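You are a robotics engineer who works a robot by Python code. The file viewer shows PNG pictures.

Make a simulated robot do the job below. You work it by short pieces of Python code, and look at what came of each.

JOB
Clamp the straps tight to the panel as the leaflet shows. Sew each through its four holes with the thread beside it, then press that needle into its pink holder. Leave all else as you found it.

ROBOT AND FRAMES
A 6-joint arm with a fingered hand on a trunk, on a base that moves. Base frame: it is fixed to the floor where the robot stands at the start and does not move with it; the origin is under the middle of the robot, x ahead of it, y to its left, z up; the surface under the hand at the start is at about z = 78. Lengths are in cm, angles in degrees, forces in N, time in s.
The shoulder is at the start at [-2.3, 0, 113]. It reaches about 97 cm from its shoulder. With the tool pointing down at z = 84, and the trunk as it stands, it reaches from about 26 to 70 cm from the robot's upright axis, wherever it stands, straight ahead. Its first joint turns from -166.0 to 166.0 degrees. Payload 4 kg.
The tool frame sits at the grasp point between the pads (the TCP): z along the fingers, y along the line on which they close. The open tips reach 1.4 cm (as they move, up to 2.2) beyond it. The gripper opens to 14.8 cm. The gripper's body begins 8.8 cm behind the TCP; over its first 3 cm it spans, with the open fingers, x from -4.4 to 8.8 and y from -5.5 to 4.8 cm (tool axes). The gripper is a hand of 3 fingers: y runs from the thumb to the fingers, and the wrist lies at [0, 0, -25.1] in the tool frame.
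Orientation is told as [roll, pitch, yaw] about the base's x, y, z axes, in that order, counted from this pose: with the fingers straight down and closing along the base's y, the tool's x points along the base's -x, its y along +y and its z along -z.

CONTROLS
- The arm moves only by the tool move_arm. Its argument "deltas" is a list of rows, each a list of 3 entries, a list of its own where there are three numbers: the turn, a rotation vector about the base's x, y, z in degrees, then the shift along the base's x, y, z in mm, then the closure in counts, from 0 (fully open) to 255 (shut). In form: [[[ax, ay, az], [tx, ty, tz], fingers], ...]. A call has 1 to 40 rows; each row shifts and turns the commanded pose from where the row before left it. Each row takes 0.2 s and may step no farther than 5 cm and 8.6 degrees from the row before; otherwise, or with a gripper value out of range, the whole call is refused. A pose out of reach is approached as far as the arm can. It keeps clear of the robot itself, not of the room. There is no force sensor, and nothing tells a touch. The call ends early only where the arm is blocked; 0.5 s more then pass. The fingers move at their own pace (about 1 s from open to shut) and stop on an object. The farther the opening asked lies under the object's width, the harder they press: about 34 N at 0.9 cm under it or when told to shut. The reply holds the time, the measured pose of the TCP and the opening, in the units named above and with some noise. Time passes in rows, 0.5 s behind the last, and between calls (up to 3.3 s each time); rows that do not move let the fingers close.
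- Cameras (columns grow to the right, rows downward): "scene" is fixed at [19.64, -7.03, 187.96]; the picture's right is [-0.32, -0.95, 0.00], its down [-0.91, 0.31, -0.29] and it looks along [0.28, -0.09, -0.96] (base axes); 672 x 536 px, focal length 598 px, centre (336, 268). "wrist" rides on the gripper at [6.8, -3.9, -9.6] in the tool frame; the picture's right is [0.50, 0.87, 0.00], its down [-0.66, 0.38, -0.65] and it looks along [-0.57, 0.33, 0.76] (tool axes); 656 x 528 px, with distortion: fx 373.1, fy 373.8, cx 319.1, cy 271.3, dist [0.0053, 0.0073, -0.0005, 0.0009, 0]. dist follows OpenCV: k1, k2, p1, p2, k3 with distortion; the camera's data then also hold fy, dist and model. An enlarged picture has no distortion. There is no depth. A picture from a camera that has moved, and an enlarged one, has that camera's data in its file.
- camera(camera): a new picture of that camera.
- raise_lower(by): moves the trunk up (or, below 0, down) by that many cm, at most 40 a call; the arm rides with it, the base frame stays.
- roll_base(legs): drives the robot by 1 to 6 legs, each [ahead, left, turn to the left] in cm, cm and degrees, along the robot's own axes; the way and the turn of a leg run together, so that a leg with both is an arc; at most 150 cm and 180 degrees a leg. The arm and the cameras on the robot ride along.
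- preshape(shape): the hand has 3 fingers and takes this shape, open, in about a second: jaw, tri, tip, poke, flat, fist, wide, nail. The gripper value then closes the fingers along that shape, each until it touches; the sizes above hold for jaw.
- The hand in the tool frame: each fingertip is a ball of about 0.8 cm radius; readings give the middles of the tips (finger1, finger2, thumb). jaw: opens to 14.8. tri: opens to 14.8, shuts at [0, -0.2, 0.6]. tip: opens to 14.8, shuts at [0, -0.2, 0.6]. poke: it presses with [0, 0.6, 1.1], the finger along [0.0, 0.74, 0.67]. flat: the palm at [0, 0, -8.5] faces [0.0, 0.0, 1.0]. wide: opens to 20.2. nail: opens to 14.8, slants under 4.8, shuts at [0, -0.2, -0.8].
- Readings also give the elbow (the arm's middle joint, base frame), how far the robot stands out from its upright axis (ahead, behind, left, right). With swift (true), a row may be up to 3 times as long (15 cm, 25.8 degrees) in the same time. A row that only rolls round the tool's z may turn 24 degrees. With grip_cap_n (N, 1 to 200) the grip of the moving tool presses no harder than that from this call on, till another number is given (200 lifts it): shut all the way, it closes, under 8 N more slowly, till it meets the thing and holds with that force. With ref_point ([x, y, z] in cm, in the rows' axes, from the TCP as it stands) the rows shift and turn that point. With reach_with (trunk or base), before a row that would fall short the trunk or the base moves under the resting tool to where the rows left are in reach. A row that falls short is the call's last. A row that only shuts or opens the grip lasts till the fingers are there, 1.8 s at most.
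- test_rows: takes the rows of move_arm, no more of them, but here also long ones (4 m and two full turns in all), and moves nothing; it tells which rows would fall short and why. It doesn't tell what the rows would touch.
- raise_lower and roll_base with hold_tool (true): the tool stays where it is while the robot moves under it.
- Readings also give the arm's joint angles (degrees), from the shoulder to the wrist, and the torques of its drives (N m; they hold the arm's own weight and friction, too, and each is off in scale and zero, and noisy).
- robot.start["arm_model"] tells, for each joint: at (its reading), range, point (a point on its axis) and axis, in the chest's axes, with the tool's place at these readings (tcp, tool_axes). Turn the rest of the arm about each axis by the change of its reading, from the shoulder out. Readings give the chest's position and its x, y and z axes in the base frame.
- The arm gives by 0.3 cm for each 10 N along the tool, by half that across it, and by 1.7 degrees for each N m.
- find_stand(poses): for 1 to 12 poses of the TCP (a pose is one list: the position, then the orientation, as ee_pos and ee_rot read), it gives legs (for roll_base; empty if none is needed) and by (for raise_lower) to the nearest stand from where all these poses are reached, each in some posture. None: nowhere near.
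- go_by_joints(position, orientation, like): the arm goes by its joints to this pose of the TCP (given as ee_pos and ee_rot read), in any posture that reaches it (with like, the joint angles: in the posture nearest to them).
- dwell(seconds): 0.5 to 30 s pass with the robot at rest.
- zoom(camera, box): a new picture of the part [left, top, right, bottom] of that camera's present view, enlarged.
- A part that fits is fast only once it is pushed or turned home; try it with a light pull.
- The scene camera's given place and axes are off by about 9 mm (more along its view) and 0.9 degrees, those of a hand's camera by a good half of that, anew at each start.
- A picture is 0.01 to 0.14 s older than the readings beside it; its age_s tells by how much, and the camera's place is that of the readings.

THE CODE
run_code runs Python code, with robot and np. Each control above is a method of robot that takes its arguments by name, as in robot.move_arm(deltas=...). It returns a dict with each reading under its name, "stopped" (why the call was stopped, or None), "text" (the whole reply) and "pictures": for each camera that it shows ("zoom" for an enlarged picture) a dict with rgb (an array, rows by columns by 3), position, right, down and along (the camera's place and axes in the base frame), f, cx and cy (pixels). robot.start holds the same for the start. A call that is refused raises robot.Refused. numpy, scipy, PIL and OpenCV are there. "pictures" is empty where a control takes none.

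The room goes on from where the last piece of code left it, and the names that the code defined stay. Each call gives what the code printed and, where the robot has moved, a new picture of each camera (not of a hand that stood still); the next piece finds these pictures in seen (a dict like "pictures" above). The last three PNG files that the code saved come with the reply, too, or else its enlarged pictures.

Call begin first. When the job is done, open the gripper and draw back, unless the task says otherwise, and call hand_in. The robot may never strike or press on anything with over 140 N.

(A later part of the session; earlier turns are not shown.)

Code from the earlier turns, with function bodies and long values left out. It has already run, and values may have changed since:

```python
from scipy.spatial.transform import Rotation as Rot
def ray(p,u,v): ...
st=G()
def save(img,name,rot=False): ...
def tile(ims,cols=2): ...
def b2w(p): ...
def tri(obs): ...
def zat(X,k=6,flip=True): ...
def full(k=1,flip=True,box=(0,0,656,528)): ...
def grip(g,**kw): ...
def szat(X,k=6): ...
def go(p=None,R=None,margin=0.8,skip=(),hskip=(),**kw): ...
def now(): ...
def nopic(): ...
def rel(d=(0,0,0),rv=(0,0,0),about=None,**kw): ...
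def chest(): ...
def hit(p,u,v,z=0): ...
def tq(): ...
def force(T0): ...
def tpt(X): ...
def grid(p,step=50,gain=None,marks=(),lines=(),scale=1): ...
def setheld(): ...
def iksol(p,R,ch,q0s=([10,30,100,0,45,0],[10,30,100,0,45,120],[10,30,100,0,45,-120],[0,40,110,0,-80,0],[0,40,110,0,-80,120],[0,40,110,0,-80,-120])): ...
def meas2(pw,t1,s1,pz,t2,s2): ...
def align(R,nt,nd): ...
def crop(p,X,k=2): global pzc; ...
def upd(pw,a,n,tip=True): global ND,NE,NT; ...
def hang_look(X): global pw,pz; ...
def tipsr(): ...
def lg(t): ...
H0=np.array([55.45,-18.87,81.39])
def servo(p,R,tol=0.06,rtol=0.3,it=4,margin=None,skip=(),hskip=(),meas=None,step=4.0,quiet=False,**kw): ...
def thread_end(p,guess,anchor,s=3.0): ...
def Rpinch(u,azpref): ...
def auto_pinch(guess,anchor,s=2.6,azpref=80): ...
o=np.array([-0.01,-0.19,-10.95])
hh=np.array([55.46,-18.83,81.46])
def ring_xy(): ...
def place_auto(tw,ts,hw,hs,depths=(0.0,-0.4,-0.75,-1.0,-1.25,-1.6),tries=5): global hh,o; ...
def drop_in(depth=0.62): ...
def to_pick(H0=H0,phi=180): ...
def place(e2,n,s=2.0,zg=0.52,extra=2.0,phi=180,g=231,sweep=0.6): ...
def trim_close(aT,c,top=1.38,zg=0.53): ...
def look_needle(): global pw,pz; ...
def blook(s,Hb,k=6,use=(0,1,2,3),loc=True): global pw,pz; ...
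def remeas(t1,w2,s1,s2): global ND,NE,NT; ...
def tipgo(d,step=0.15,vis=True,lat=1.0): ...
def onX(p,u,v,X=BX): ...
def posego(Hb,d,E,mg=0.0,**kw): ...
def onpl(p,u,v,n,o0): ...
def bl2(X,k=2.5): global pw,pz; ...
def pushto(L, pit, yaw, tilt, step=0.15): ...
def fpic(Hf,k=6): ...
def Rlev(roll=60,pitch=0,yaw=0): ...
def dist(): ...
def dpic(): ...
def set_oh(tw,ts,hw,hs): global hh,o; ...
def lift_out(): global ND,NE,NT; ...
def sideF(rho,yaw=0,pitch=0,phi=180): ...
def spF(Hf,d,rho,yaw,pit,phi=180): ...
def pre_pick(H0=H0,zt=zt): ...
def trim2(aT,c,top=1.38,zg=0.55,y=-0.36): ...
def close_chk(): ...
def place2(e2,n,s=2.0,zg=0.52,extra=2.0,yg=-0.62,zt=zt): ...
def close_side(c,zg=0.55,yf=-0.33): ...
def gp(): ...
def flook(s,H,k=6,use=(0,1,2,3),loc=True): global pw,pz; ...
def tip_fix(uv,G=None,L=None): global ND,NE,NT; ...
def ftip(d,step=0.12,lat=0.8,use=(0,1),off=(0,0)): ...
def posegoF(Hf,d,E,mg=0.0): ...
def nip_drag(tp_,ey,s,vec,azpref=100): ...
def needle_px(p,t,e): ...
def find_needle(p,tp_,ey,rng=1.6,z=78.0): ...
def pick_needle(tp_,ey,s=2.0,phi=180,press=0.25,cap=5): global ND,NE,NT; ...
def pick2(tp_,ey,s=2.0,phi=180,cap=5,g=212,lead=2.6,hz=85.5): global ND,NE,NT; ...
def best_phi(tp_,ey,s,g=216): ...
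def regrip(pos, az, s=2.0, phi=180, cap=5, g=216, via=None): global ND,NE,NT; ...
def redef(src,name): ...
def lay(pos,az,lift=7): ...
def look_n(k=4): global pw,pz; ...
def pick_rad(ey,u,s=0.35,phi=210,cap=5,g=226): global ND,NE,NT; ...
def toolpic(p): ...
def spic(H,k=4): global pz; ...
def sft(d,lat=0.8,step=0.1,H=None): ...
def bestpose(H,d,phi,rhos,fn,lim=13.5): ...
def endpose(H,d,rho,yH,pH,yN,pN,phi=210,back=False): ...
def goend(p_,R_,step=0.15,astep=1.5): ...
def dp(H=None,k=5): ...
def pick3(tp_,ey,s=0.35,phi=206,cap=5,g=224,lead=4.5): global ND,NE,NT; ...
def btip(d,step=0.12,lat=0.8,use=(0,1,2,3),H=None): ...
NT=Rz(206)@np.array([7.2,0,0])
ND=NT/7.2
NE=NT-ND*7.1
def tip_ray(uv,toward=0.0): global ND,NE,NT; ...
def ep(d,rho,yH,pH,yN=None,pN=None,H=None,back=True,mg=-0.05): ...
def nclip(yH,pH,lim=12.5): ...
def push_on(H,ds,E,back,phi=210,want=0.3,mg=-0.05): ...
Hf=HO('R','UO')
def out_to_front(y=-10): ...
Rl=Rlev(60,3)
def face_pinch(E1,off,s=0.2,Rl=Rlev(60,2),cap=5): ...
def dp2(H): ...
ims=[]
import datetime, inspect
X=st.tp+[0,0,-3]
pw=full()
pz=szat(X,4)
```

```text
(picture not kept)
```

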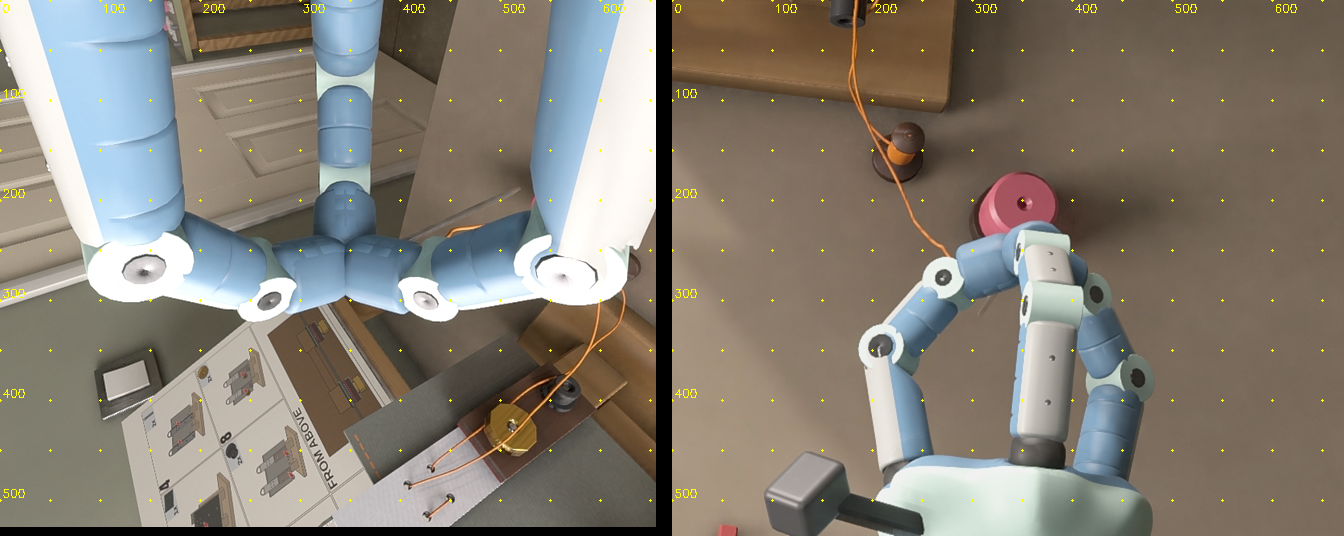

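```python
a,n=meas2(pw,(520,188),(415,237),pz,(305,315),(320,295)); upd(pw,a,n); print(NT,NE,ND); look_n(4)
```

```text
end [ 46.314 -14.706  94.768] [0.011, 0.011] dir [-0.402  0.222 -0.889] | tool [-6.3  -3.93 -0.39] [-0.675 -0.649 -0.351]
[-6.298 -3.928 -0.385] [-1.505  0.678  2.11 ] [-0.675 -0.649 -0.351]
at 8339 s; pictures: z.png, a.png
```

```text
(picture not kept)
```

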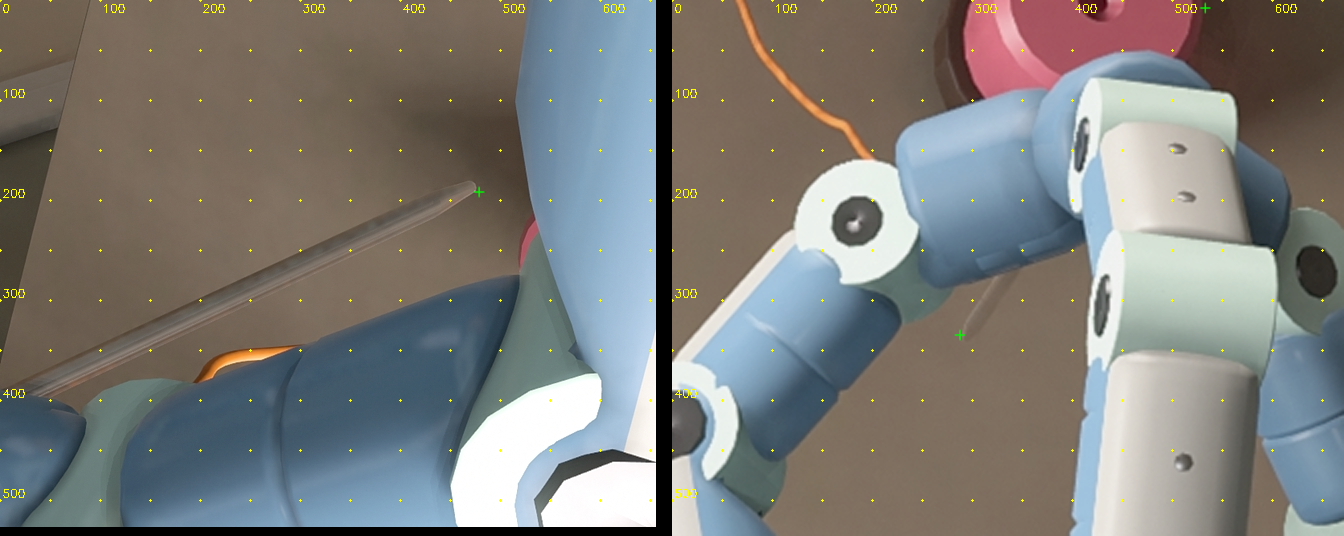

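```python
a,n=meas2(pw,(475,186),(40,391),pz,(291,335),(338,275)); print(tipsr(), st.last['grip_width'])
print((st.tR.T@(b2w(np.array(st.tips)[0])-st.tp)).round(2))
o_,r=ray(pw,40,391); o_=pw['tR'].T@(o_-pw['tp']); r=pw['tR'].T@r
for t in (10,11,12,13,14): print((o_+r*t).round(2))
pwA=pw
go(None,Rlev(95,3),quiet=True); robot.dwell(seconds=1); now(); print(st.last['joint angles'])
upd(pwA,a,n); look_n(4)
```

```text
end [ 46.312 -14.765  94.747] [0.011, 0.011] dir [-0.639  0.389 -0.663] | tool [-6.35 -3.89 -0.39] [-0.408 -0.687 -0.601]
([0.59, 0.65, 0.72], [-0.72, -0.7, -0.81]) 0.0
[-83.31 -66.25 -40.98]
[-0.22 -1.79 -2.1 ]
[-0.9  -1.62 -1.39]
[-1.59 -1.46 -0.68]
[-2.27 -1.29  0.03]
[-2.96 -1.13  0.74]
[10.6, 41.8, 0.0, 134.6, -8.5, -88.9, 95.4]
at 8346 s; pictures: scene, wrist, z.png, a.png
```

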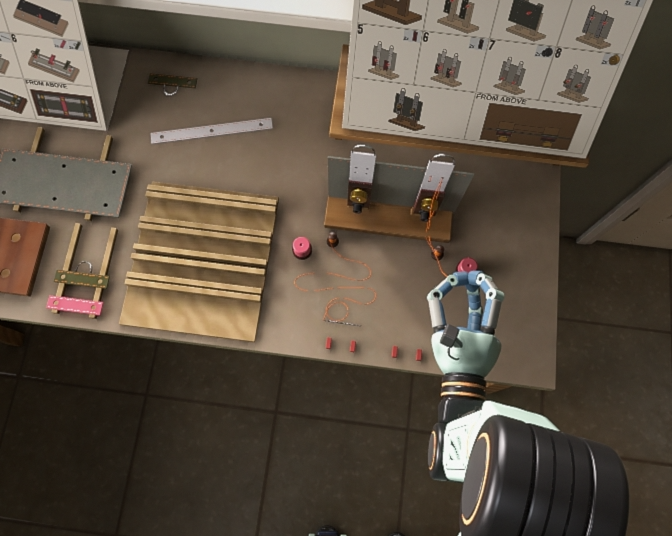

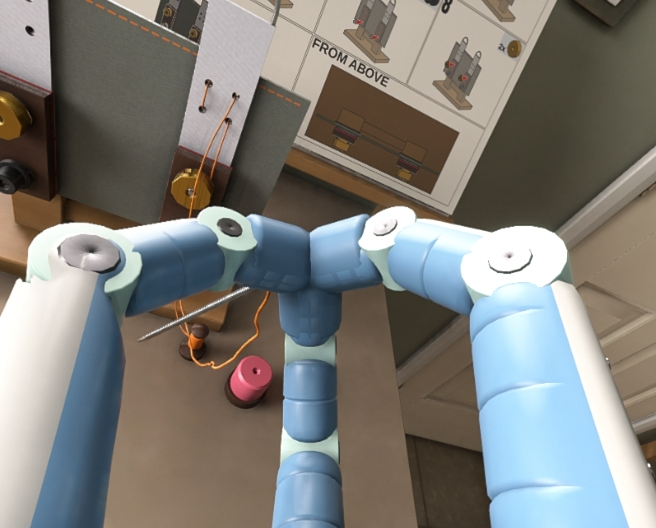

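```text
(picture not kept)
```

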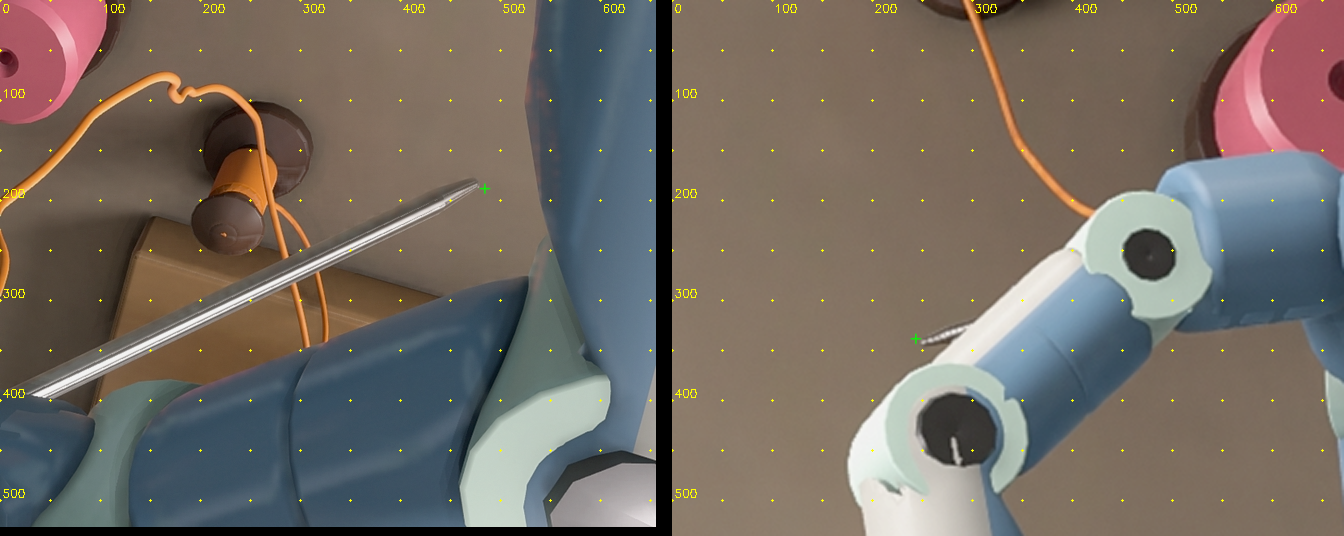

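```python
a,n=meas2(pw,(478,184),(40,391),pz,(248,343),(300,325))
NT=(st.tR.T@(a-st.tp)+np.array([-6.35,-3.89,-0.39]))/2
o_,r=ray(pw,40,391); o_=pw['tR'].T@(o_-pw['tp']); r=pw['tR'].T@r
ND=NT-(o_+r*12.3); ND/=np.linalg.norm(ND); NE=NT-7.1*ND; setheld(); print(NT,ND,NE)
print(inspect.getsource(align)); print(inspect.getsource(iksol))
Rv=align(Rlev(60,3),ND,np.array([0,0,-1.])); print(Rv.round(2))
P=H0+[0,0,1.6]-Rv@NT; print(P)
for dz in (0,-2,-5): print(iksol(P+[0,0,dz],Rv))
```

```text
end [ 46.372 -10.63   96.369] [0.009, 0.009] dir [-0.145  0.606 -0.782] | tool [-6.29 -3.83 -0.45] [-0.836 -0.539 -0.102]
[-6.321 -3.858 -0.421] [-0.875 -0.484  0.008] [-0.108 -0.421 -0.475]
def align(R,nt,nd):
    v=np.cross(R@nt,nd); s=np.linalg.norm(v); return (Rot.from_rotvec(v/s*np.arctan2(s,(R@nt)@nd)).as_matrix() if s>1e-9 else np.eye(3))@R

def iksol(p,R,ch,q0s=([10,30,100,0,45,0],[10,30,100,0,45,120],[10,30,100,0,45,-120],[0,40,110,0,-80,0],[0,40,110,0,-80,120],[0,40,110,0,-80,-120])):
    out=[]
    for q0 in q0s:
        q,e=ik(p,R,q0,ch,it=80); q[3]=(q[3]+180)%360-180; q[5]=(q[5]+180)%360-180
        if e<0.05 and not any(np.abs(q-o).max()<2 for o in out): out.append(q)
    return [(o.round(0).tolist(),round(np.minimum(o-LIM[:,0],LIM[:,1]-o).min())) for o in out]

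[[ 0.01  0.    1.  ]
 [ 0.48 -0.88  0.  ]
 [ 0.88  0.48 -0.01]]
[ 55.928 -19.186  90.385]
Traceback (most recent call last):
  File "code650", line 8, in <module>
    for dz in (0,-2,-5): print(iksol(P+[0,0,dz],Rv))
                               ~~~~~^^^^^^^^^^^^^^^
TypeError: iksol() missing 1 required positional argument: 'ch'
at 8346 s; pictures: none, as the robot has not moved
```

```python
for dz in (0,-5): print(iksol(P+[0,0,dz],Rv,chest()))
go([50,-18,97],Rv,quiet=True); go(P+[0,0,1.5],Rv,step=1.5,quiet=True); servo(P,Rv,step=0.5); print(st.last['joint angles'])
hang_look(H0+[0,0,0.8])
```

```text
[([14.0, 65.0, 107.0, 168.0, 87.0, -117.0], -4), ([14.0, 65.0, 107.0, -12.0, -87.0, 63.0], 28)]
[([14.0, 72.0, 101.0, 168.0, 88.0, -117.0], -4), ([14.0, 72.0, 101.0, -12.0, -88.0, 63.0], 27)]
servo 4 at [ 55.87 -19.17  90.37] err [ 0.06 -0.02  0.01] [-0.09  0.    0.23] w 0.0
[13.9, 64.5, 0.0, 107.1, -11.6, -86.8, 63.0]
at 8359 s; pictures: scene, wrist, z.png, a.png
```

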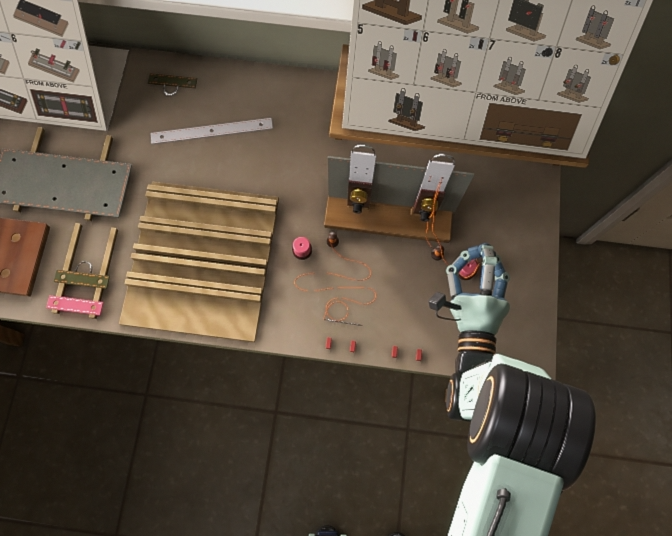

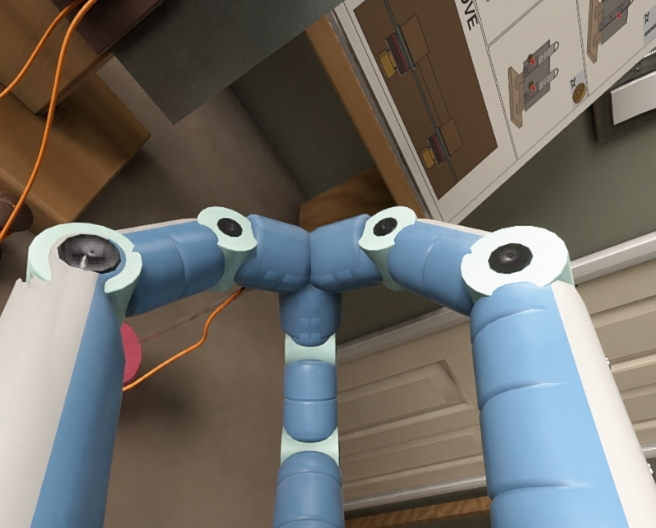

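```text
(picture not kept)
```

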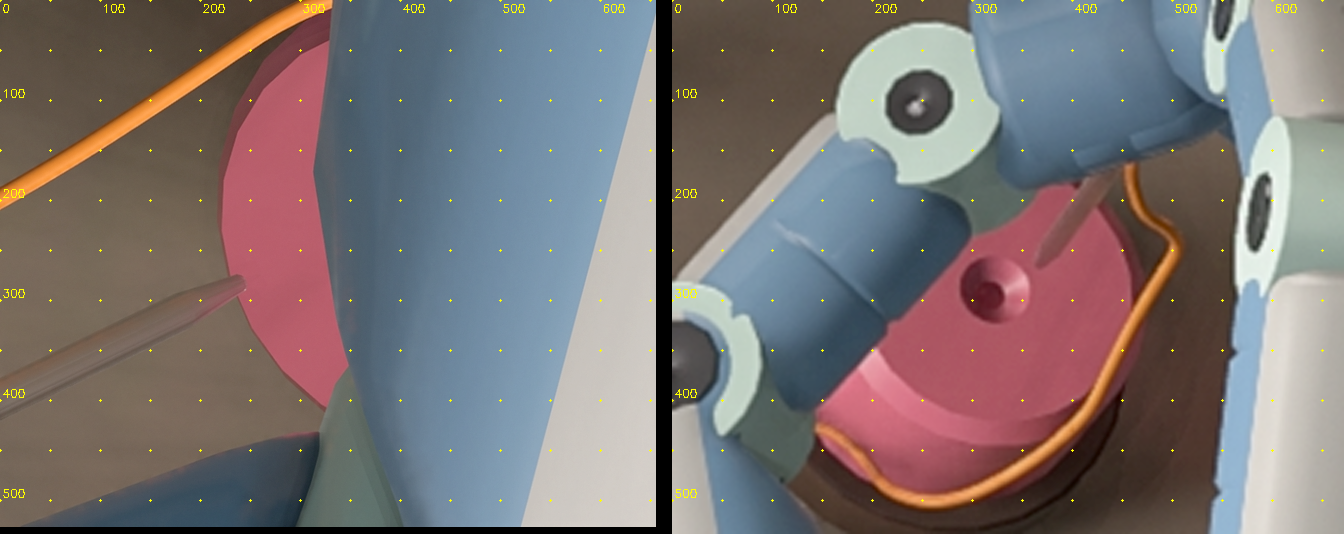

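```python
t,er=tri([(pw,243,281),(pz,364,266)]); hs=hit(pz,323,289,H0[2]); print(t,er,hs,tpt(NT))
d=hs-t; rel([d[0],d[1],0],step=0.2); rel([0,0,d[2]+0.4],step=0.3); robot.dwell(seconds=1); now(); hang_look(H0+[0,0,0.3])
```

```text
[ 55.295 -18.944  82.992] [0.036, 0.036] [ 55.499 -18.898  81.39 ] [ 55.395 -18.838  82.977]
at 8367 s; pictures: scene, wrist, z.png, a.png
```

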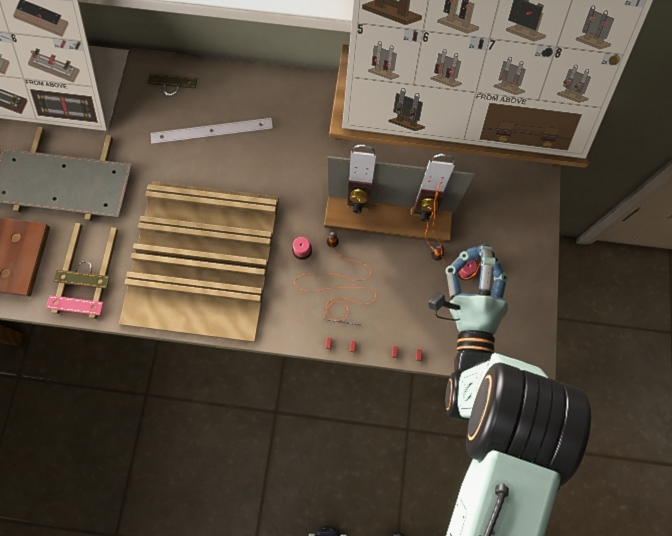

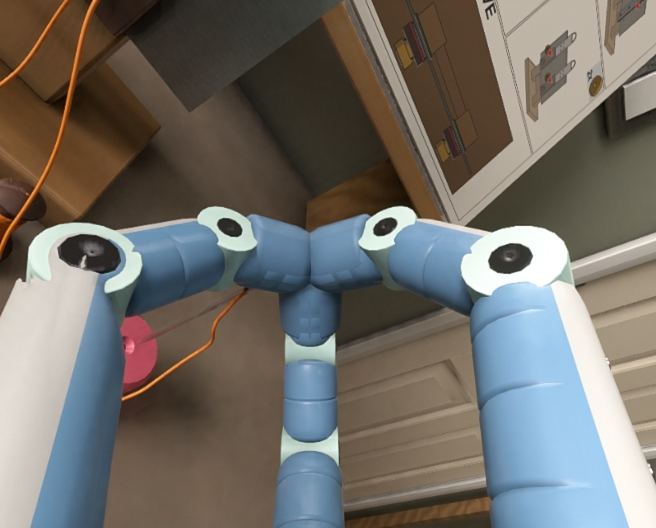

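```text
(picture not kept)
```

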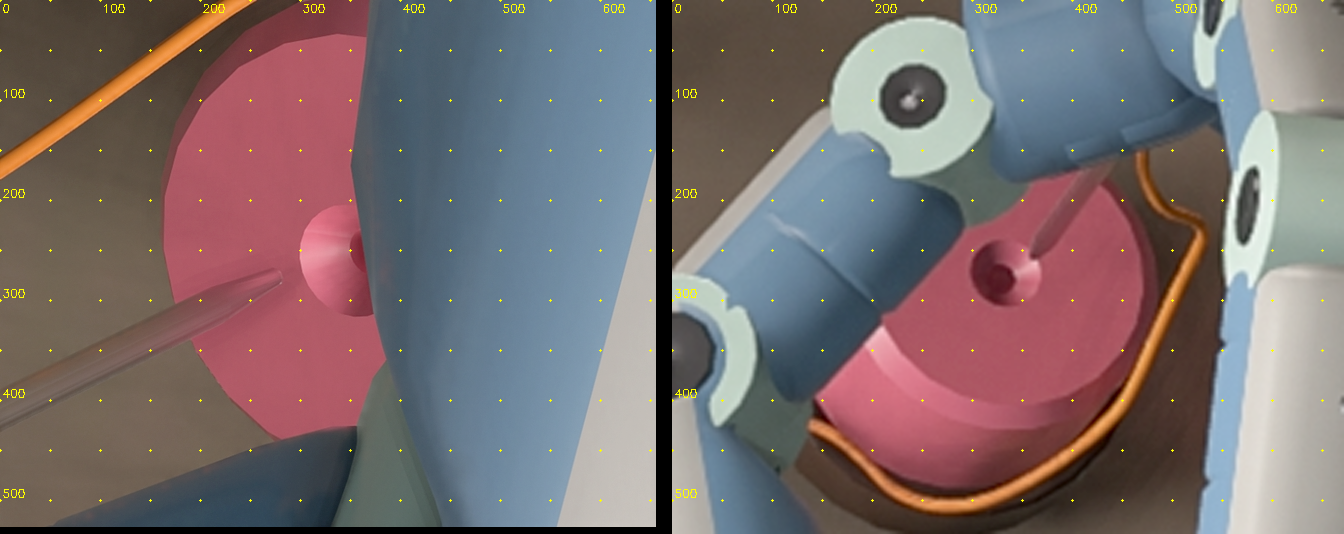

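```python
set_oh((281,276),(359,258),(352,261),(334,272)); print(hh)
R_=st.tR.copy(); aim=hh-o
servo(aim+[0,0,0.2],R_,tol=0.05,rtol=1,it=3,step=0.2); 
ims=[]
for dz in (-0.2,-0.6,-1.1):
    e=aim+[0,0,dz]-st.tp; e[:2]*=0.5; rel(e,step=0.1); now(); print((st.tp+o-hh).round(2)); hang_look(H0+[0,0,0.8]); ims.append(np.vstack([grid(pw,gain=1.3)[100:430,100:540],grid(pz,gain=1.3)[100:430,120:560]]))
save(tile(ims,3),'a.png')
```

```text
tip-hole [ 0.04 -0.15  0.45] o [-0.57  0.24 -7.38] [0.029, 0.029] [0.026, 0.026]
[ 55.496 -18.864  81.465]
servo 1 at [ 56.09 -19.13  89.04] err [-0.02  0.03  0.01] [ 0.04 -0.07  0.01] w 0.0
[ 0.04 -0.06 -0.15]
[ 0.12  0.2  -0.71]
[-0.16  0.05 -1.05]
at 8380 s; pictures: scene, wrist, z.png, a.png
```

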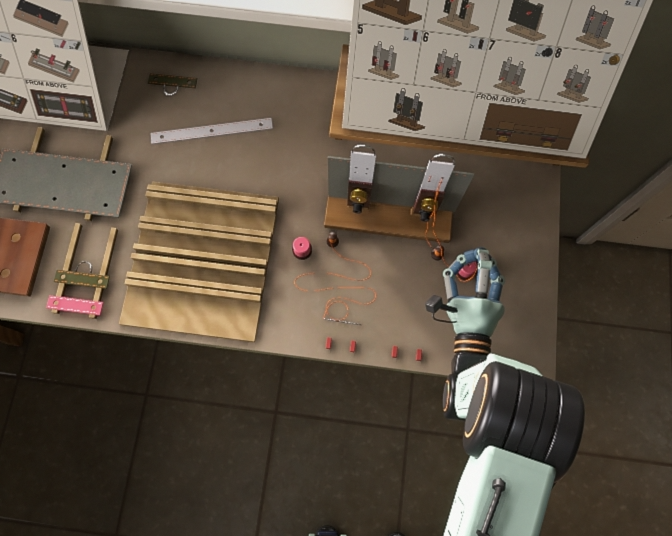

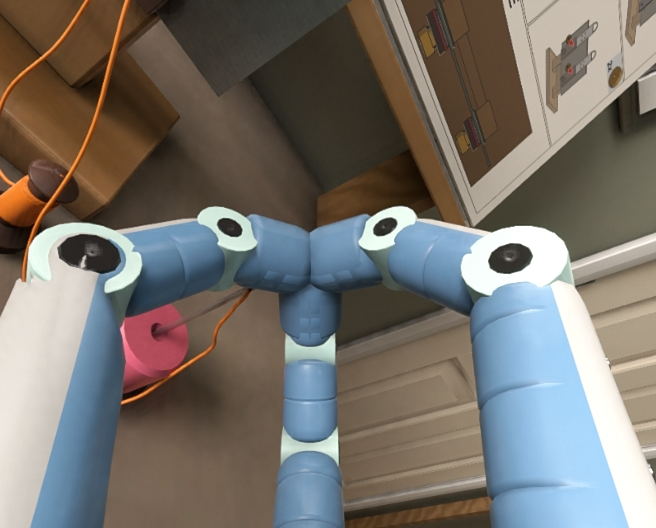

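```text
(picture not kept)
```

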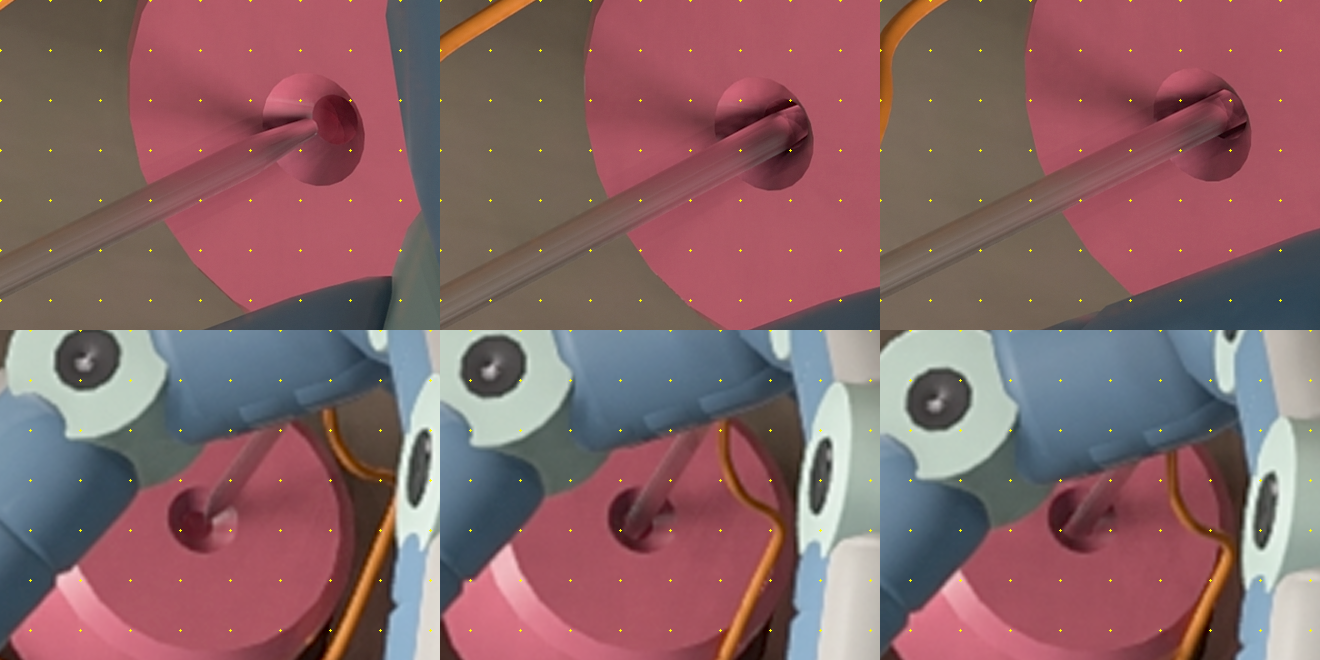

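```python
ims=[]
for dz in (-1.5,-1.9,-2.25):
    e=aim+[0,0,dz]-st.tp; e[:2]*=0.5; rel(e,step=0.1); now(); print((st.tp+o-hh).round(2),(Rot.from_matrix(st.tR@R_.T).as_rotvec(degrees=True)).round(1),tipsr()); pw=zat(H0+[0,0,2],3); pz=crop(szat(H0,6),H0+[0,0,1],2); ims.append(np.vstack([grid(pw,gain=1.3)[100:430,100:540],grid(pz,gain=1.3)[100:430,120:560]]))
nopic(); save(tile(ims,3),'a.png')
```

```text
[-0.09 -0.13 -1.48] [-0.  0. -0.] ([0.59, 0.65, 0.72], [-0.72, -0.7, -0.81])
[-0.1   0.12 -1.94] [-0.1  0.  -0. ] ([0.59, 0.65, 0.72], [-0.72, -0.7, -0.81])
[-0.07 -0.01 -2.05] [-0.  -0.1 -0. ] ([0.66, 0.56, 0.62], [-0.74, -0.75, -0.79])
at 8390 s; pictures: scene, wrist, z.png, a.png
```

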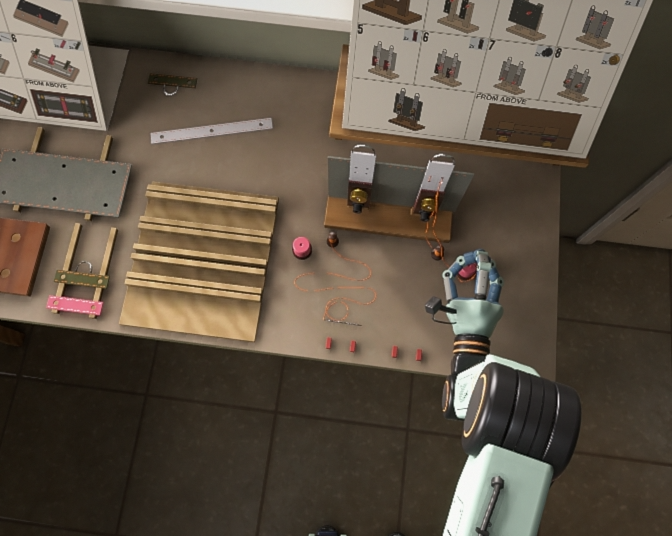

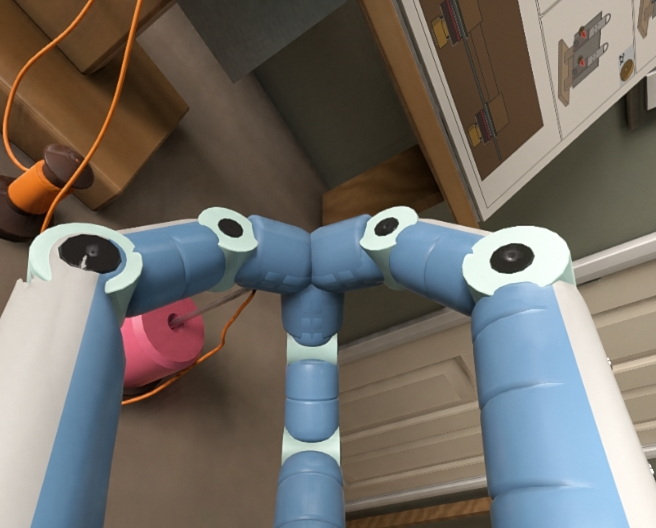

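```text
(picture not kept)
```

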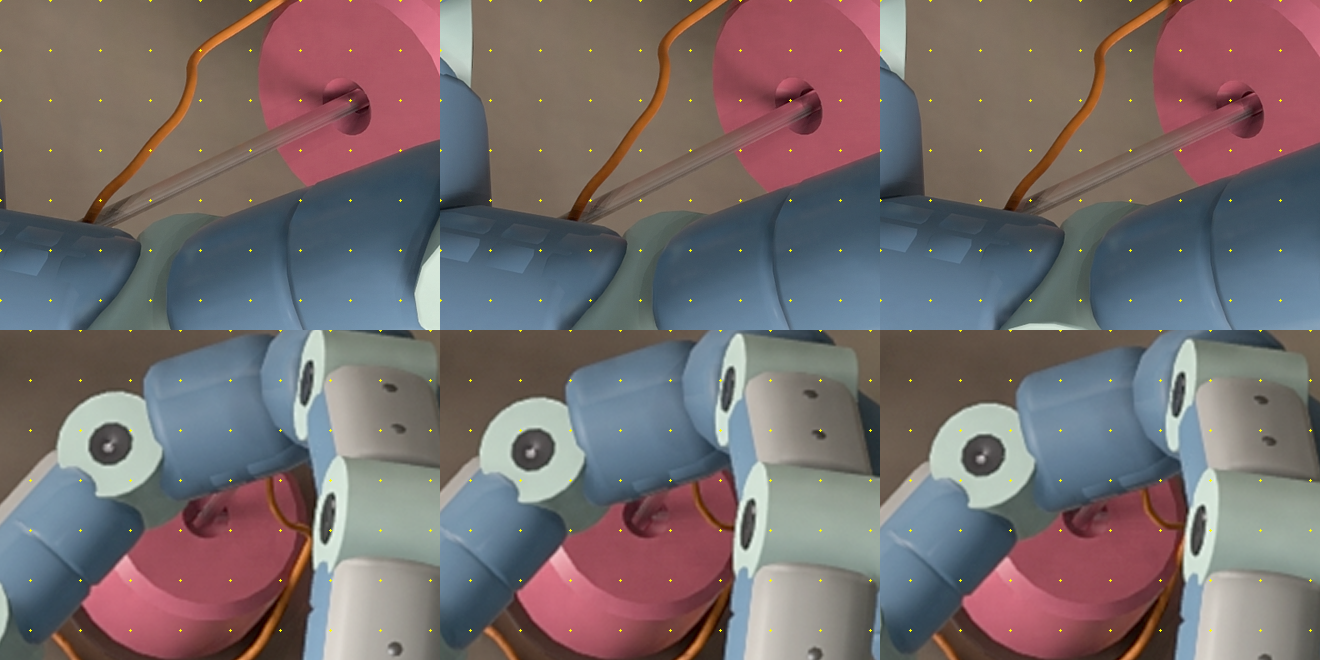

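```python
ims=[]; T0=tq()
grip(255,grip_cap_n=12); now(); print(tipsr())
for i in range(3):
    e=aim-st.tp; e[:2]*=0.4; e[2]=-0.2; rel(e,step=0.07); now(); print((st.tp+o-hh).round(2),(Rot.from_matrix(st.tR@R_.T).as_rotvec(degrees=True)).round(1),tipsr(),force(T0).round(0)); pw=zat(H0+[0,0,2],3); pz=crop(szat(H0,6),H0+[0,0,1],2); ims.append(np.vstack([grid(pw,gain=1.3)[100:430,100:540],grid(pz,gain=1.3)[100:430,120:560]]))
nopic(); save(tile(ims,3),'a.png')
```

```text
([0.66, 0.56, 0.62], [-0.74, -0.75, -0.79])
[ 0.11 -0.03 -2.16] [-0.  -0.2  0.1] ([0.66, 0.7, 0.62], [-0.74, -0.84, -0.79]) [-1.  0.  2.]
[-0.14 -0.02 -2.36] [-0.  -0.2  0. ] ([0.66, 0.7, 0.62], [-0.74, -0.84, -0.79]) [-4.  0.  4.]
[-0.02  0.03 -2.47] [-0.1 -0.2  0.1] ([0.75, 0.68, 0.62], [-0.8, -0.79, -0.79]) [-4.  0.  5.]
at 8400 s; pictures: scene, wrist, z.png, a.png
```

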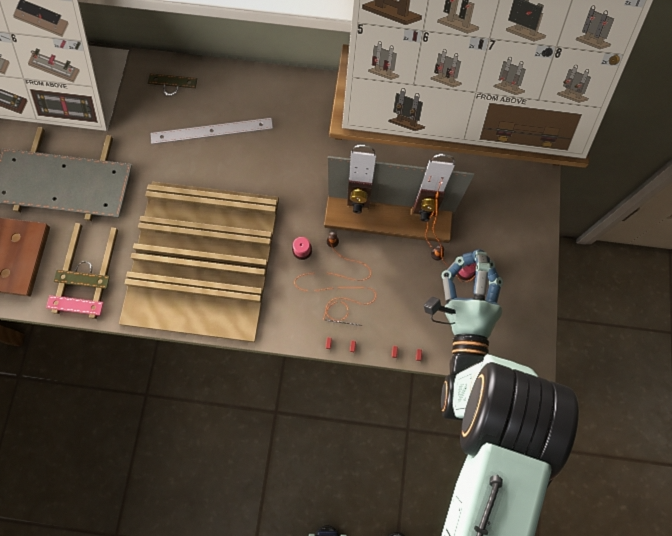

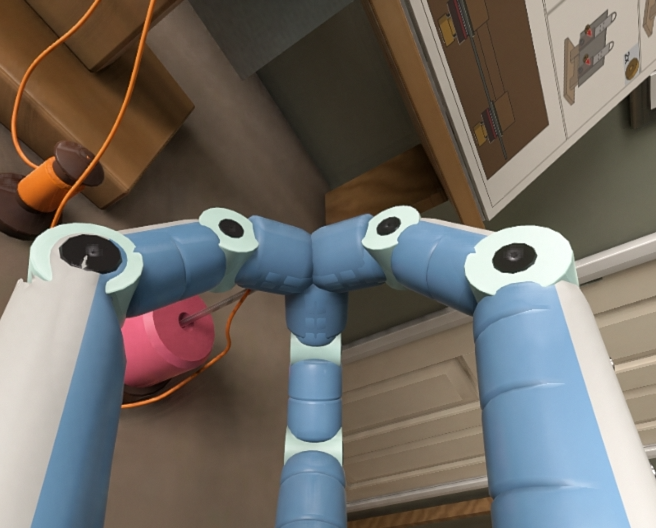

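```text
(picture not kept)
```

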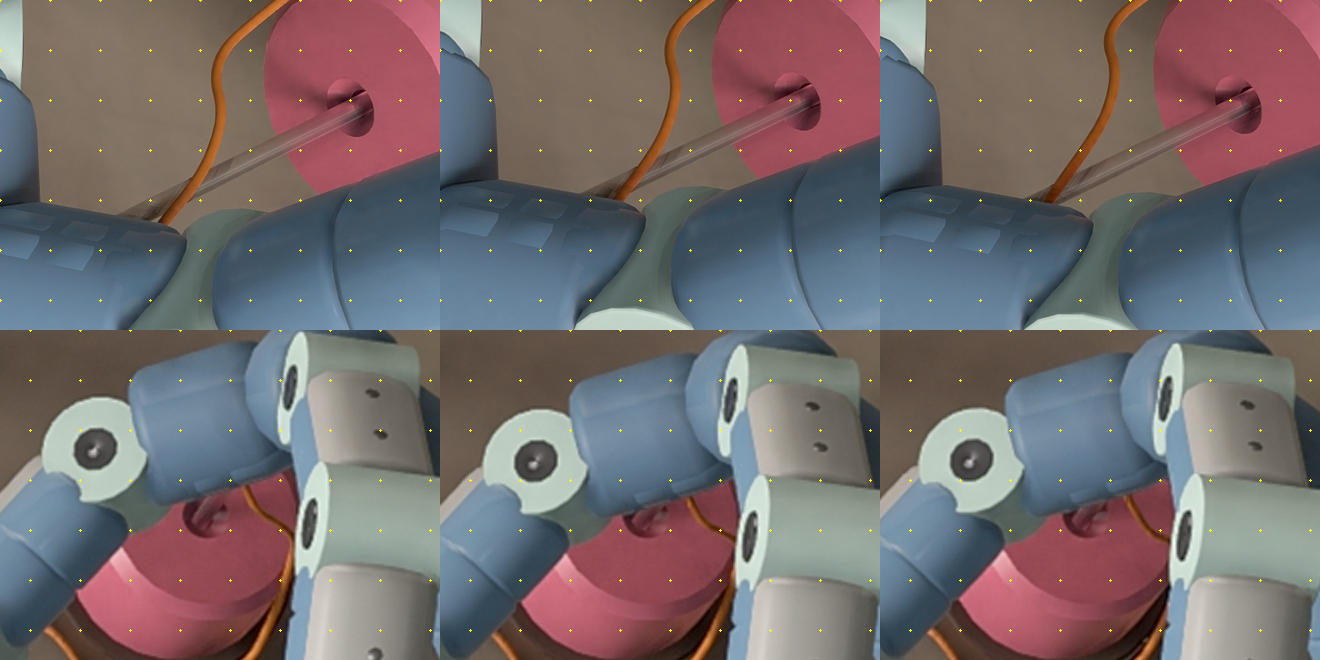

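```python
ims=[]
for i in range(3):
    e=aim-st.tp; e[:2]*=0.4; e[2]=-0.25; rel(e,step=0.07); now(); F=force(T0); print((st.tp+o-hh).round(2),tipsr(),F.round(0)); pw=zat(H0+[0,0,2],3); pz=crop(szat(H0,6),H0+[0,0,1],2); mk=[hh+[0,0,z] for z in (0,1,2,3,4)]; ims.append(np.vstack([grid(pw,gain=1.3,marks=mk)[100:430,100:540],grid(pz,gain=1.3)[100:430,120:560]]))
    if F[2]>18: break
nopic(); save(tile(ims,3),'a.png')
```

```text
[-0.02  0.04 -2.56] ([0.75, 0.68, 0.62], [-0.8, -0.79, -0.79]) [-4.  1.  9.]
[-0.04  0.03 -2.57] ([0.75, 0.68, 0.55], [-0.8, -0.79, -0.9]) [-8.  1. 12.]
[-0.08  0.01 -2.79] ([0.89, 0.67, 0.56], [-0.69, -0.85, -0.83]) [-10.   2.  17.]
at 8409 s; pictures: scene, wrist, z.png, a.png
```

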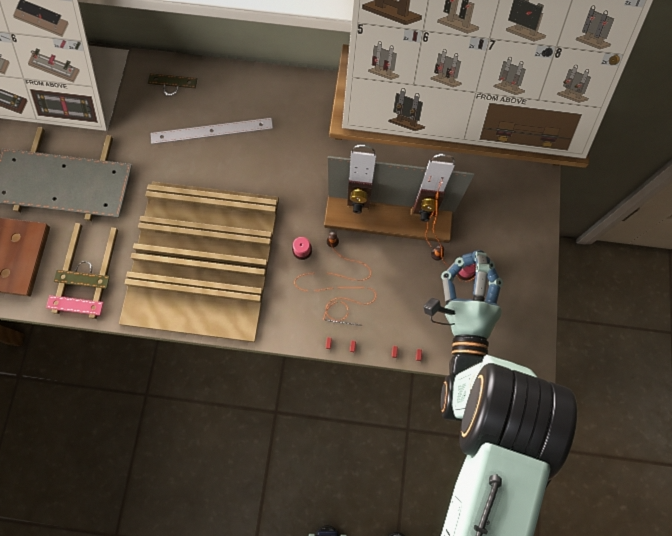

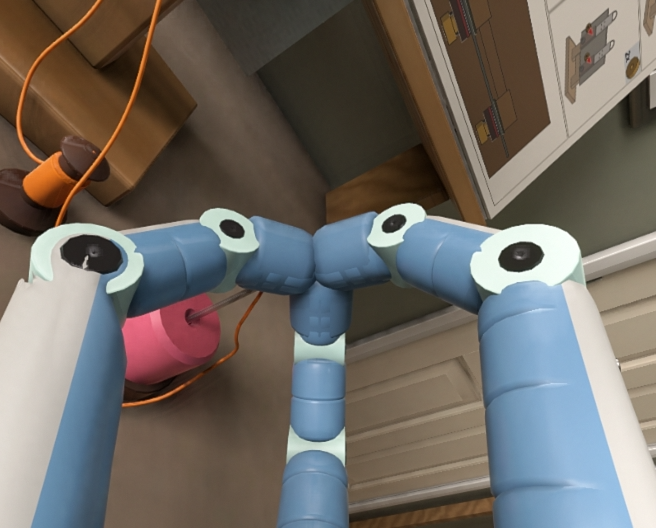

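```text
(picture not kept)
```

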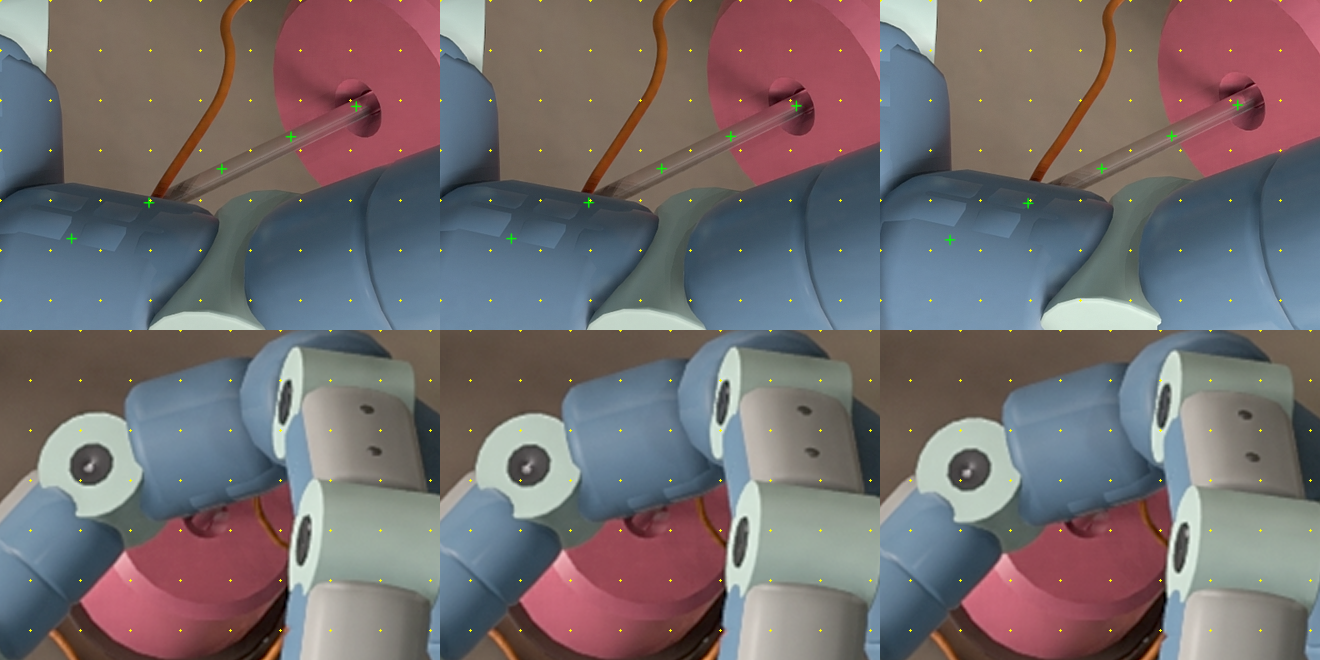

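```python
ims=[]
rel([0,0,0.9],step=0.1); now(); print((st.tp+o-hh).round(2),tipsr(),force(T0).round(0))
grip(255,grip_cap_n=3)
for i in range(3):
    if i: rel([0,0,0.4],step=0.1)
    now(); F=force(T0); print((st.tp+o-hh).round(2),tipsr(),F.round(0)); pw=zat(H0+[0,0,2.5],3); pz=crop(szat(H0,6),H0+[0,0,1],2); mk=[hh+[0,0,z] for z in (0,1,2,3,4)]; ims.append(np.vstack([grid(pw,gain=1.3,marks=mk)[100:430,100:540],grid(pz,gain=1.3)[100:430,120:560]]))
nopic(); save(tile(ims,3),'a.png')
```

```text
[-0.03  0.04 -2.63] ([0.74, 0.65, 0.72], [-0.69, -0.86, -0.69]) [-0. -1. -8.]
[-0.01  0.03 -2.62] ([0.71, 0.57, 0.72], [-0.76, -0.74, -0.69]) [-2.  0. -6.]
[ 0.01  0.04 -2.2 ] ([0.71, 0.66, 0.72], [-0.76, -0.64, -0.69]) [  2.  -1. -10.]
[ 0.05  0.09 -1.7 ] ([0.71, 0.66, 0.72], [-0.76, -0.64, -0.69]) [ 2. -1. -7.]
at 8421 s; pictures: scene, wrist, z.png, a.png
```

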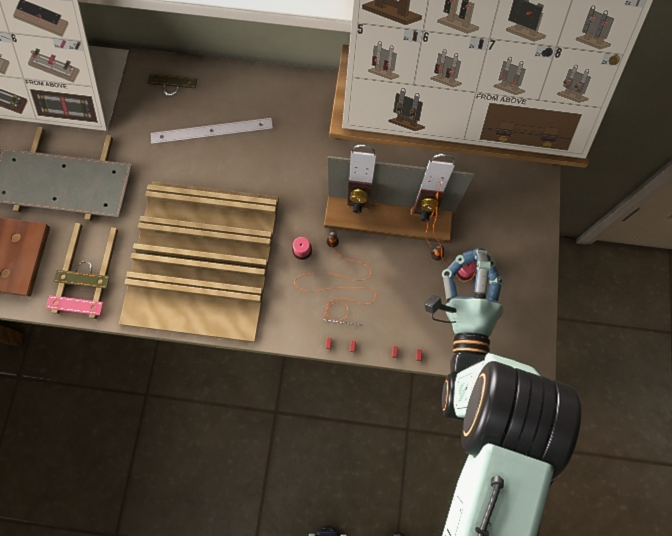

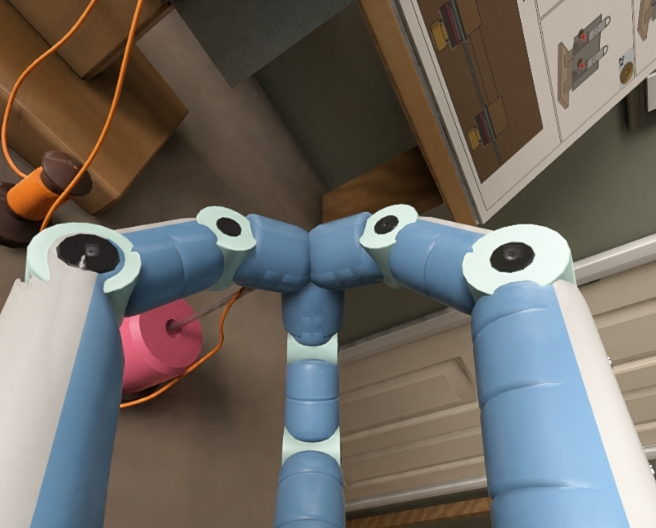

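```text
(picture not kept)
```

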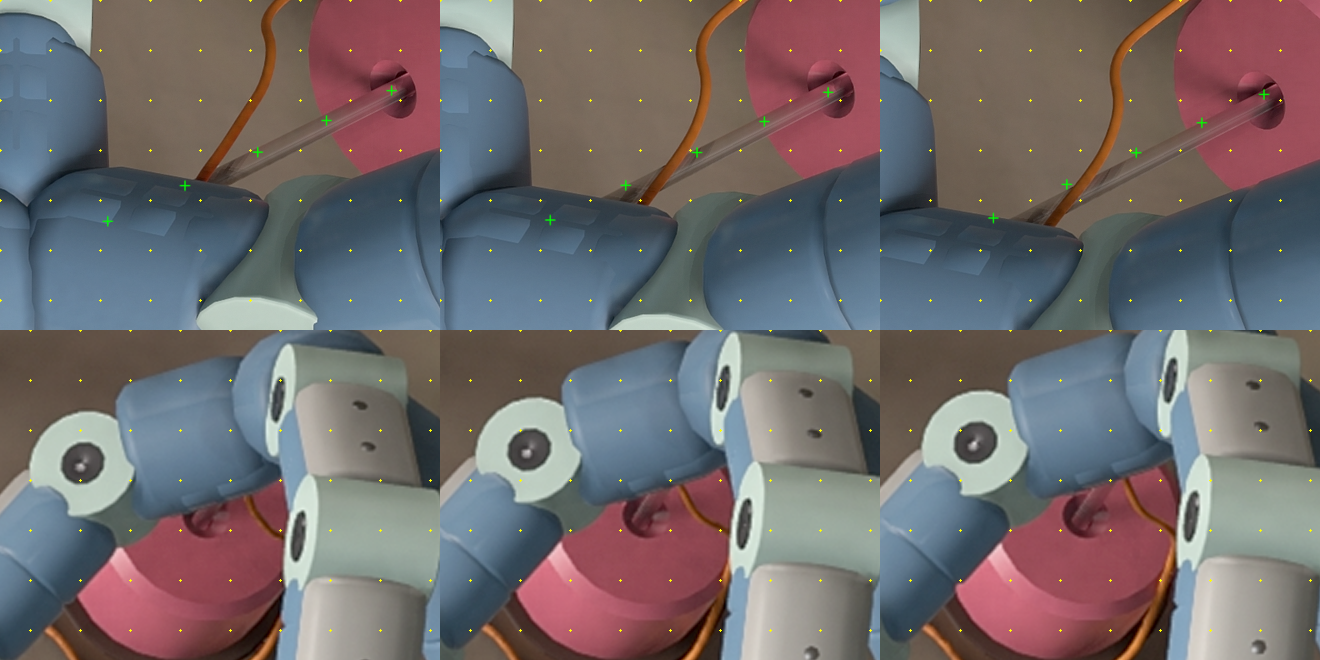

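```python
e=aim-st.tp; e[2]=0; rel(e,step=0.1)
pA=zat(H0+[0,0,3.5],3)
grip(240,grip_cap_n=3); robot.dwell(seconds=1); grip(205,grip_cap_n=10); robot.dwell(seconds=1); now()
mk=[hh+[0,0,z] for z in (0,1,2,3,4,5)]
pw=zat(H0+[0,0,3],3); pz=crop(szat(H0,6),H0+[0,0,2],2); nopic(); save(tile([grid(pw,gain=1.3,marks=mk),grid(pz,gain=1.3,marks=mk)]),'a.png')
```

```text
at 8430 s; pictures: scene, wrist, z.png, a.png
```

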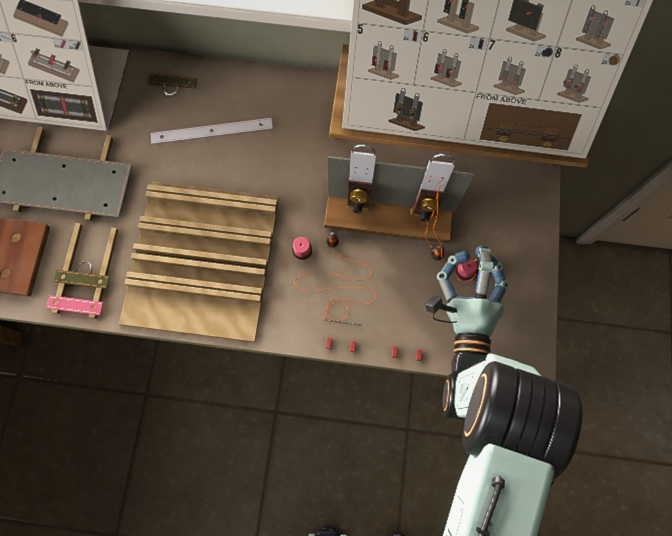

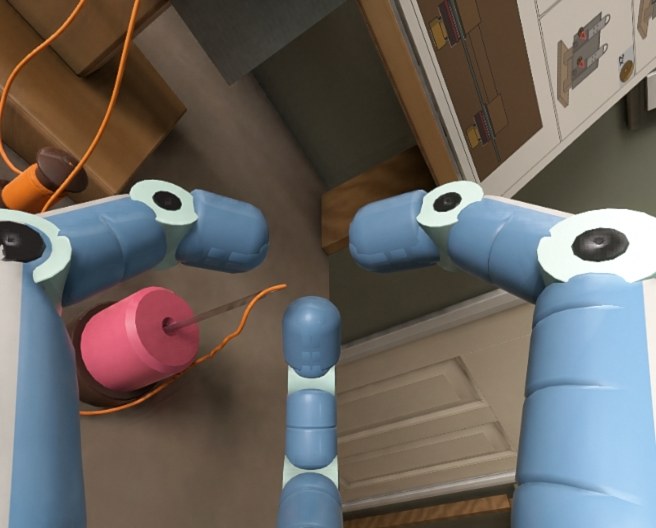

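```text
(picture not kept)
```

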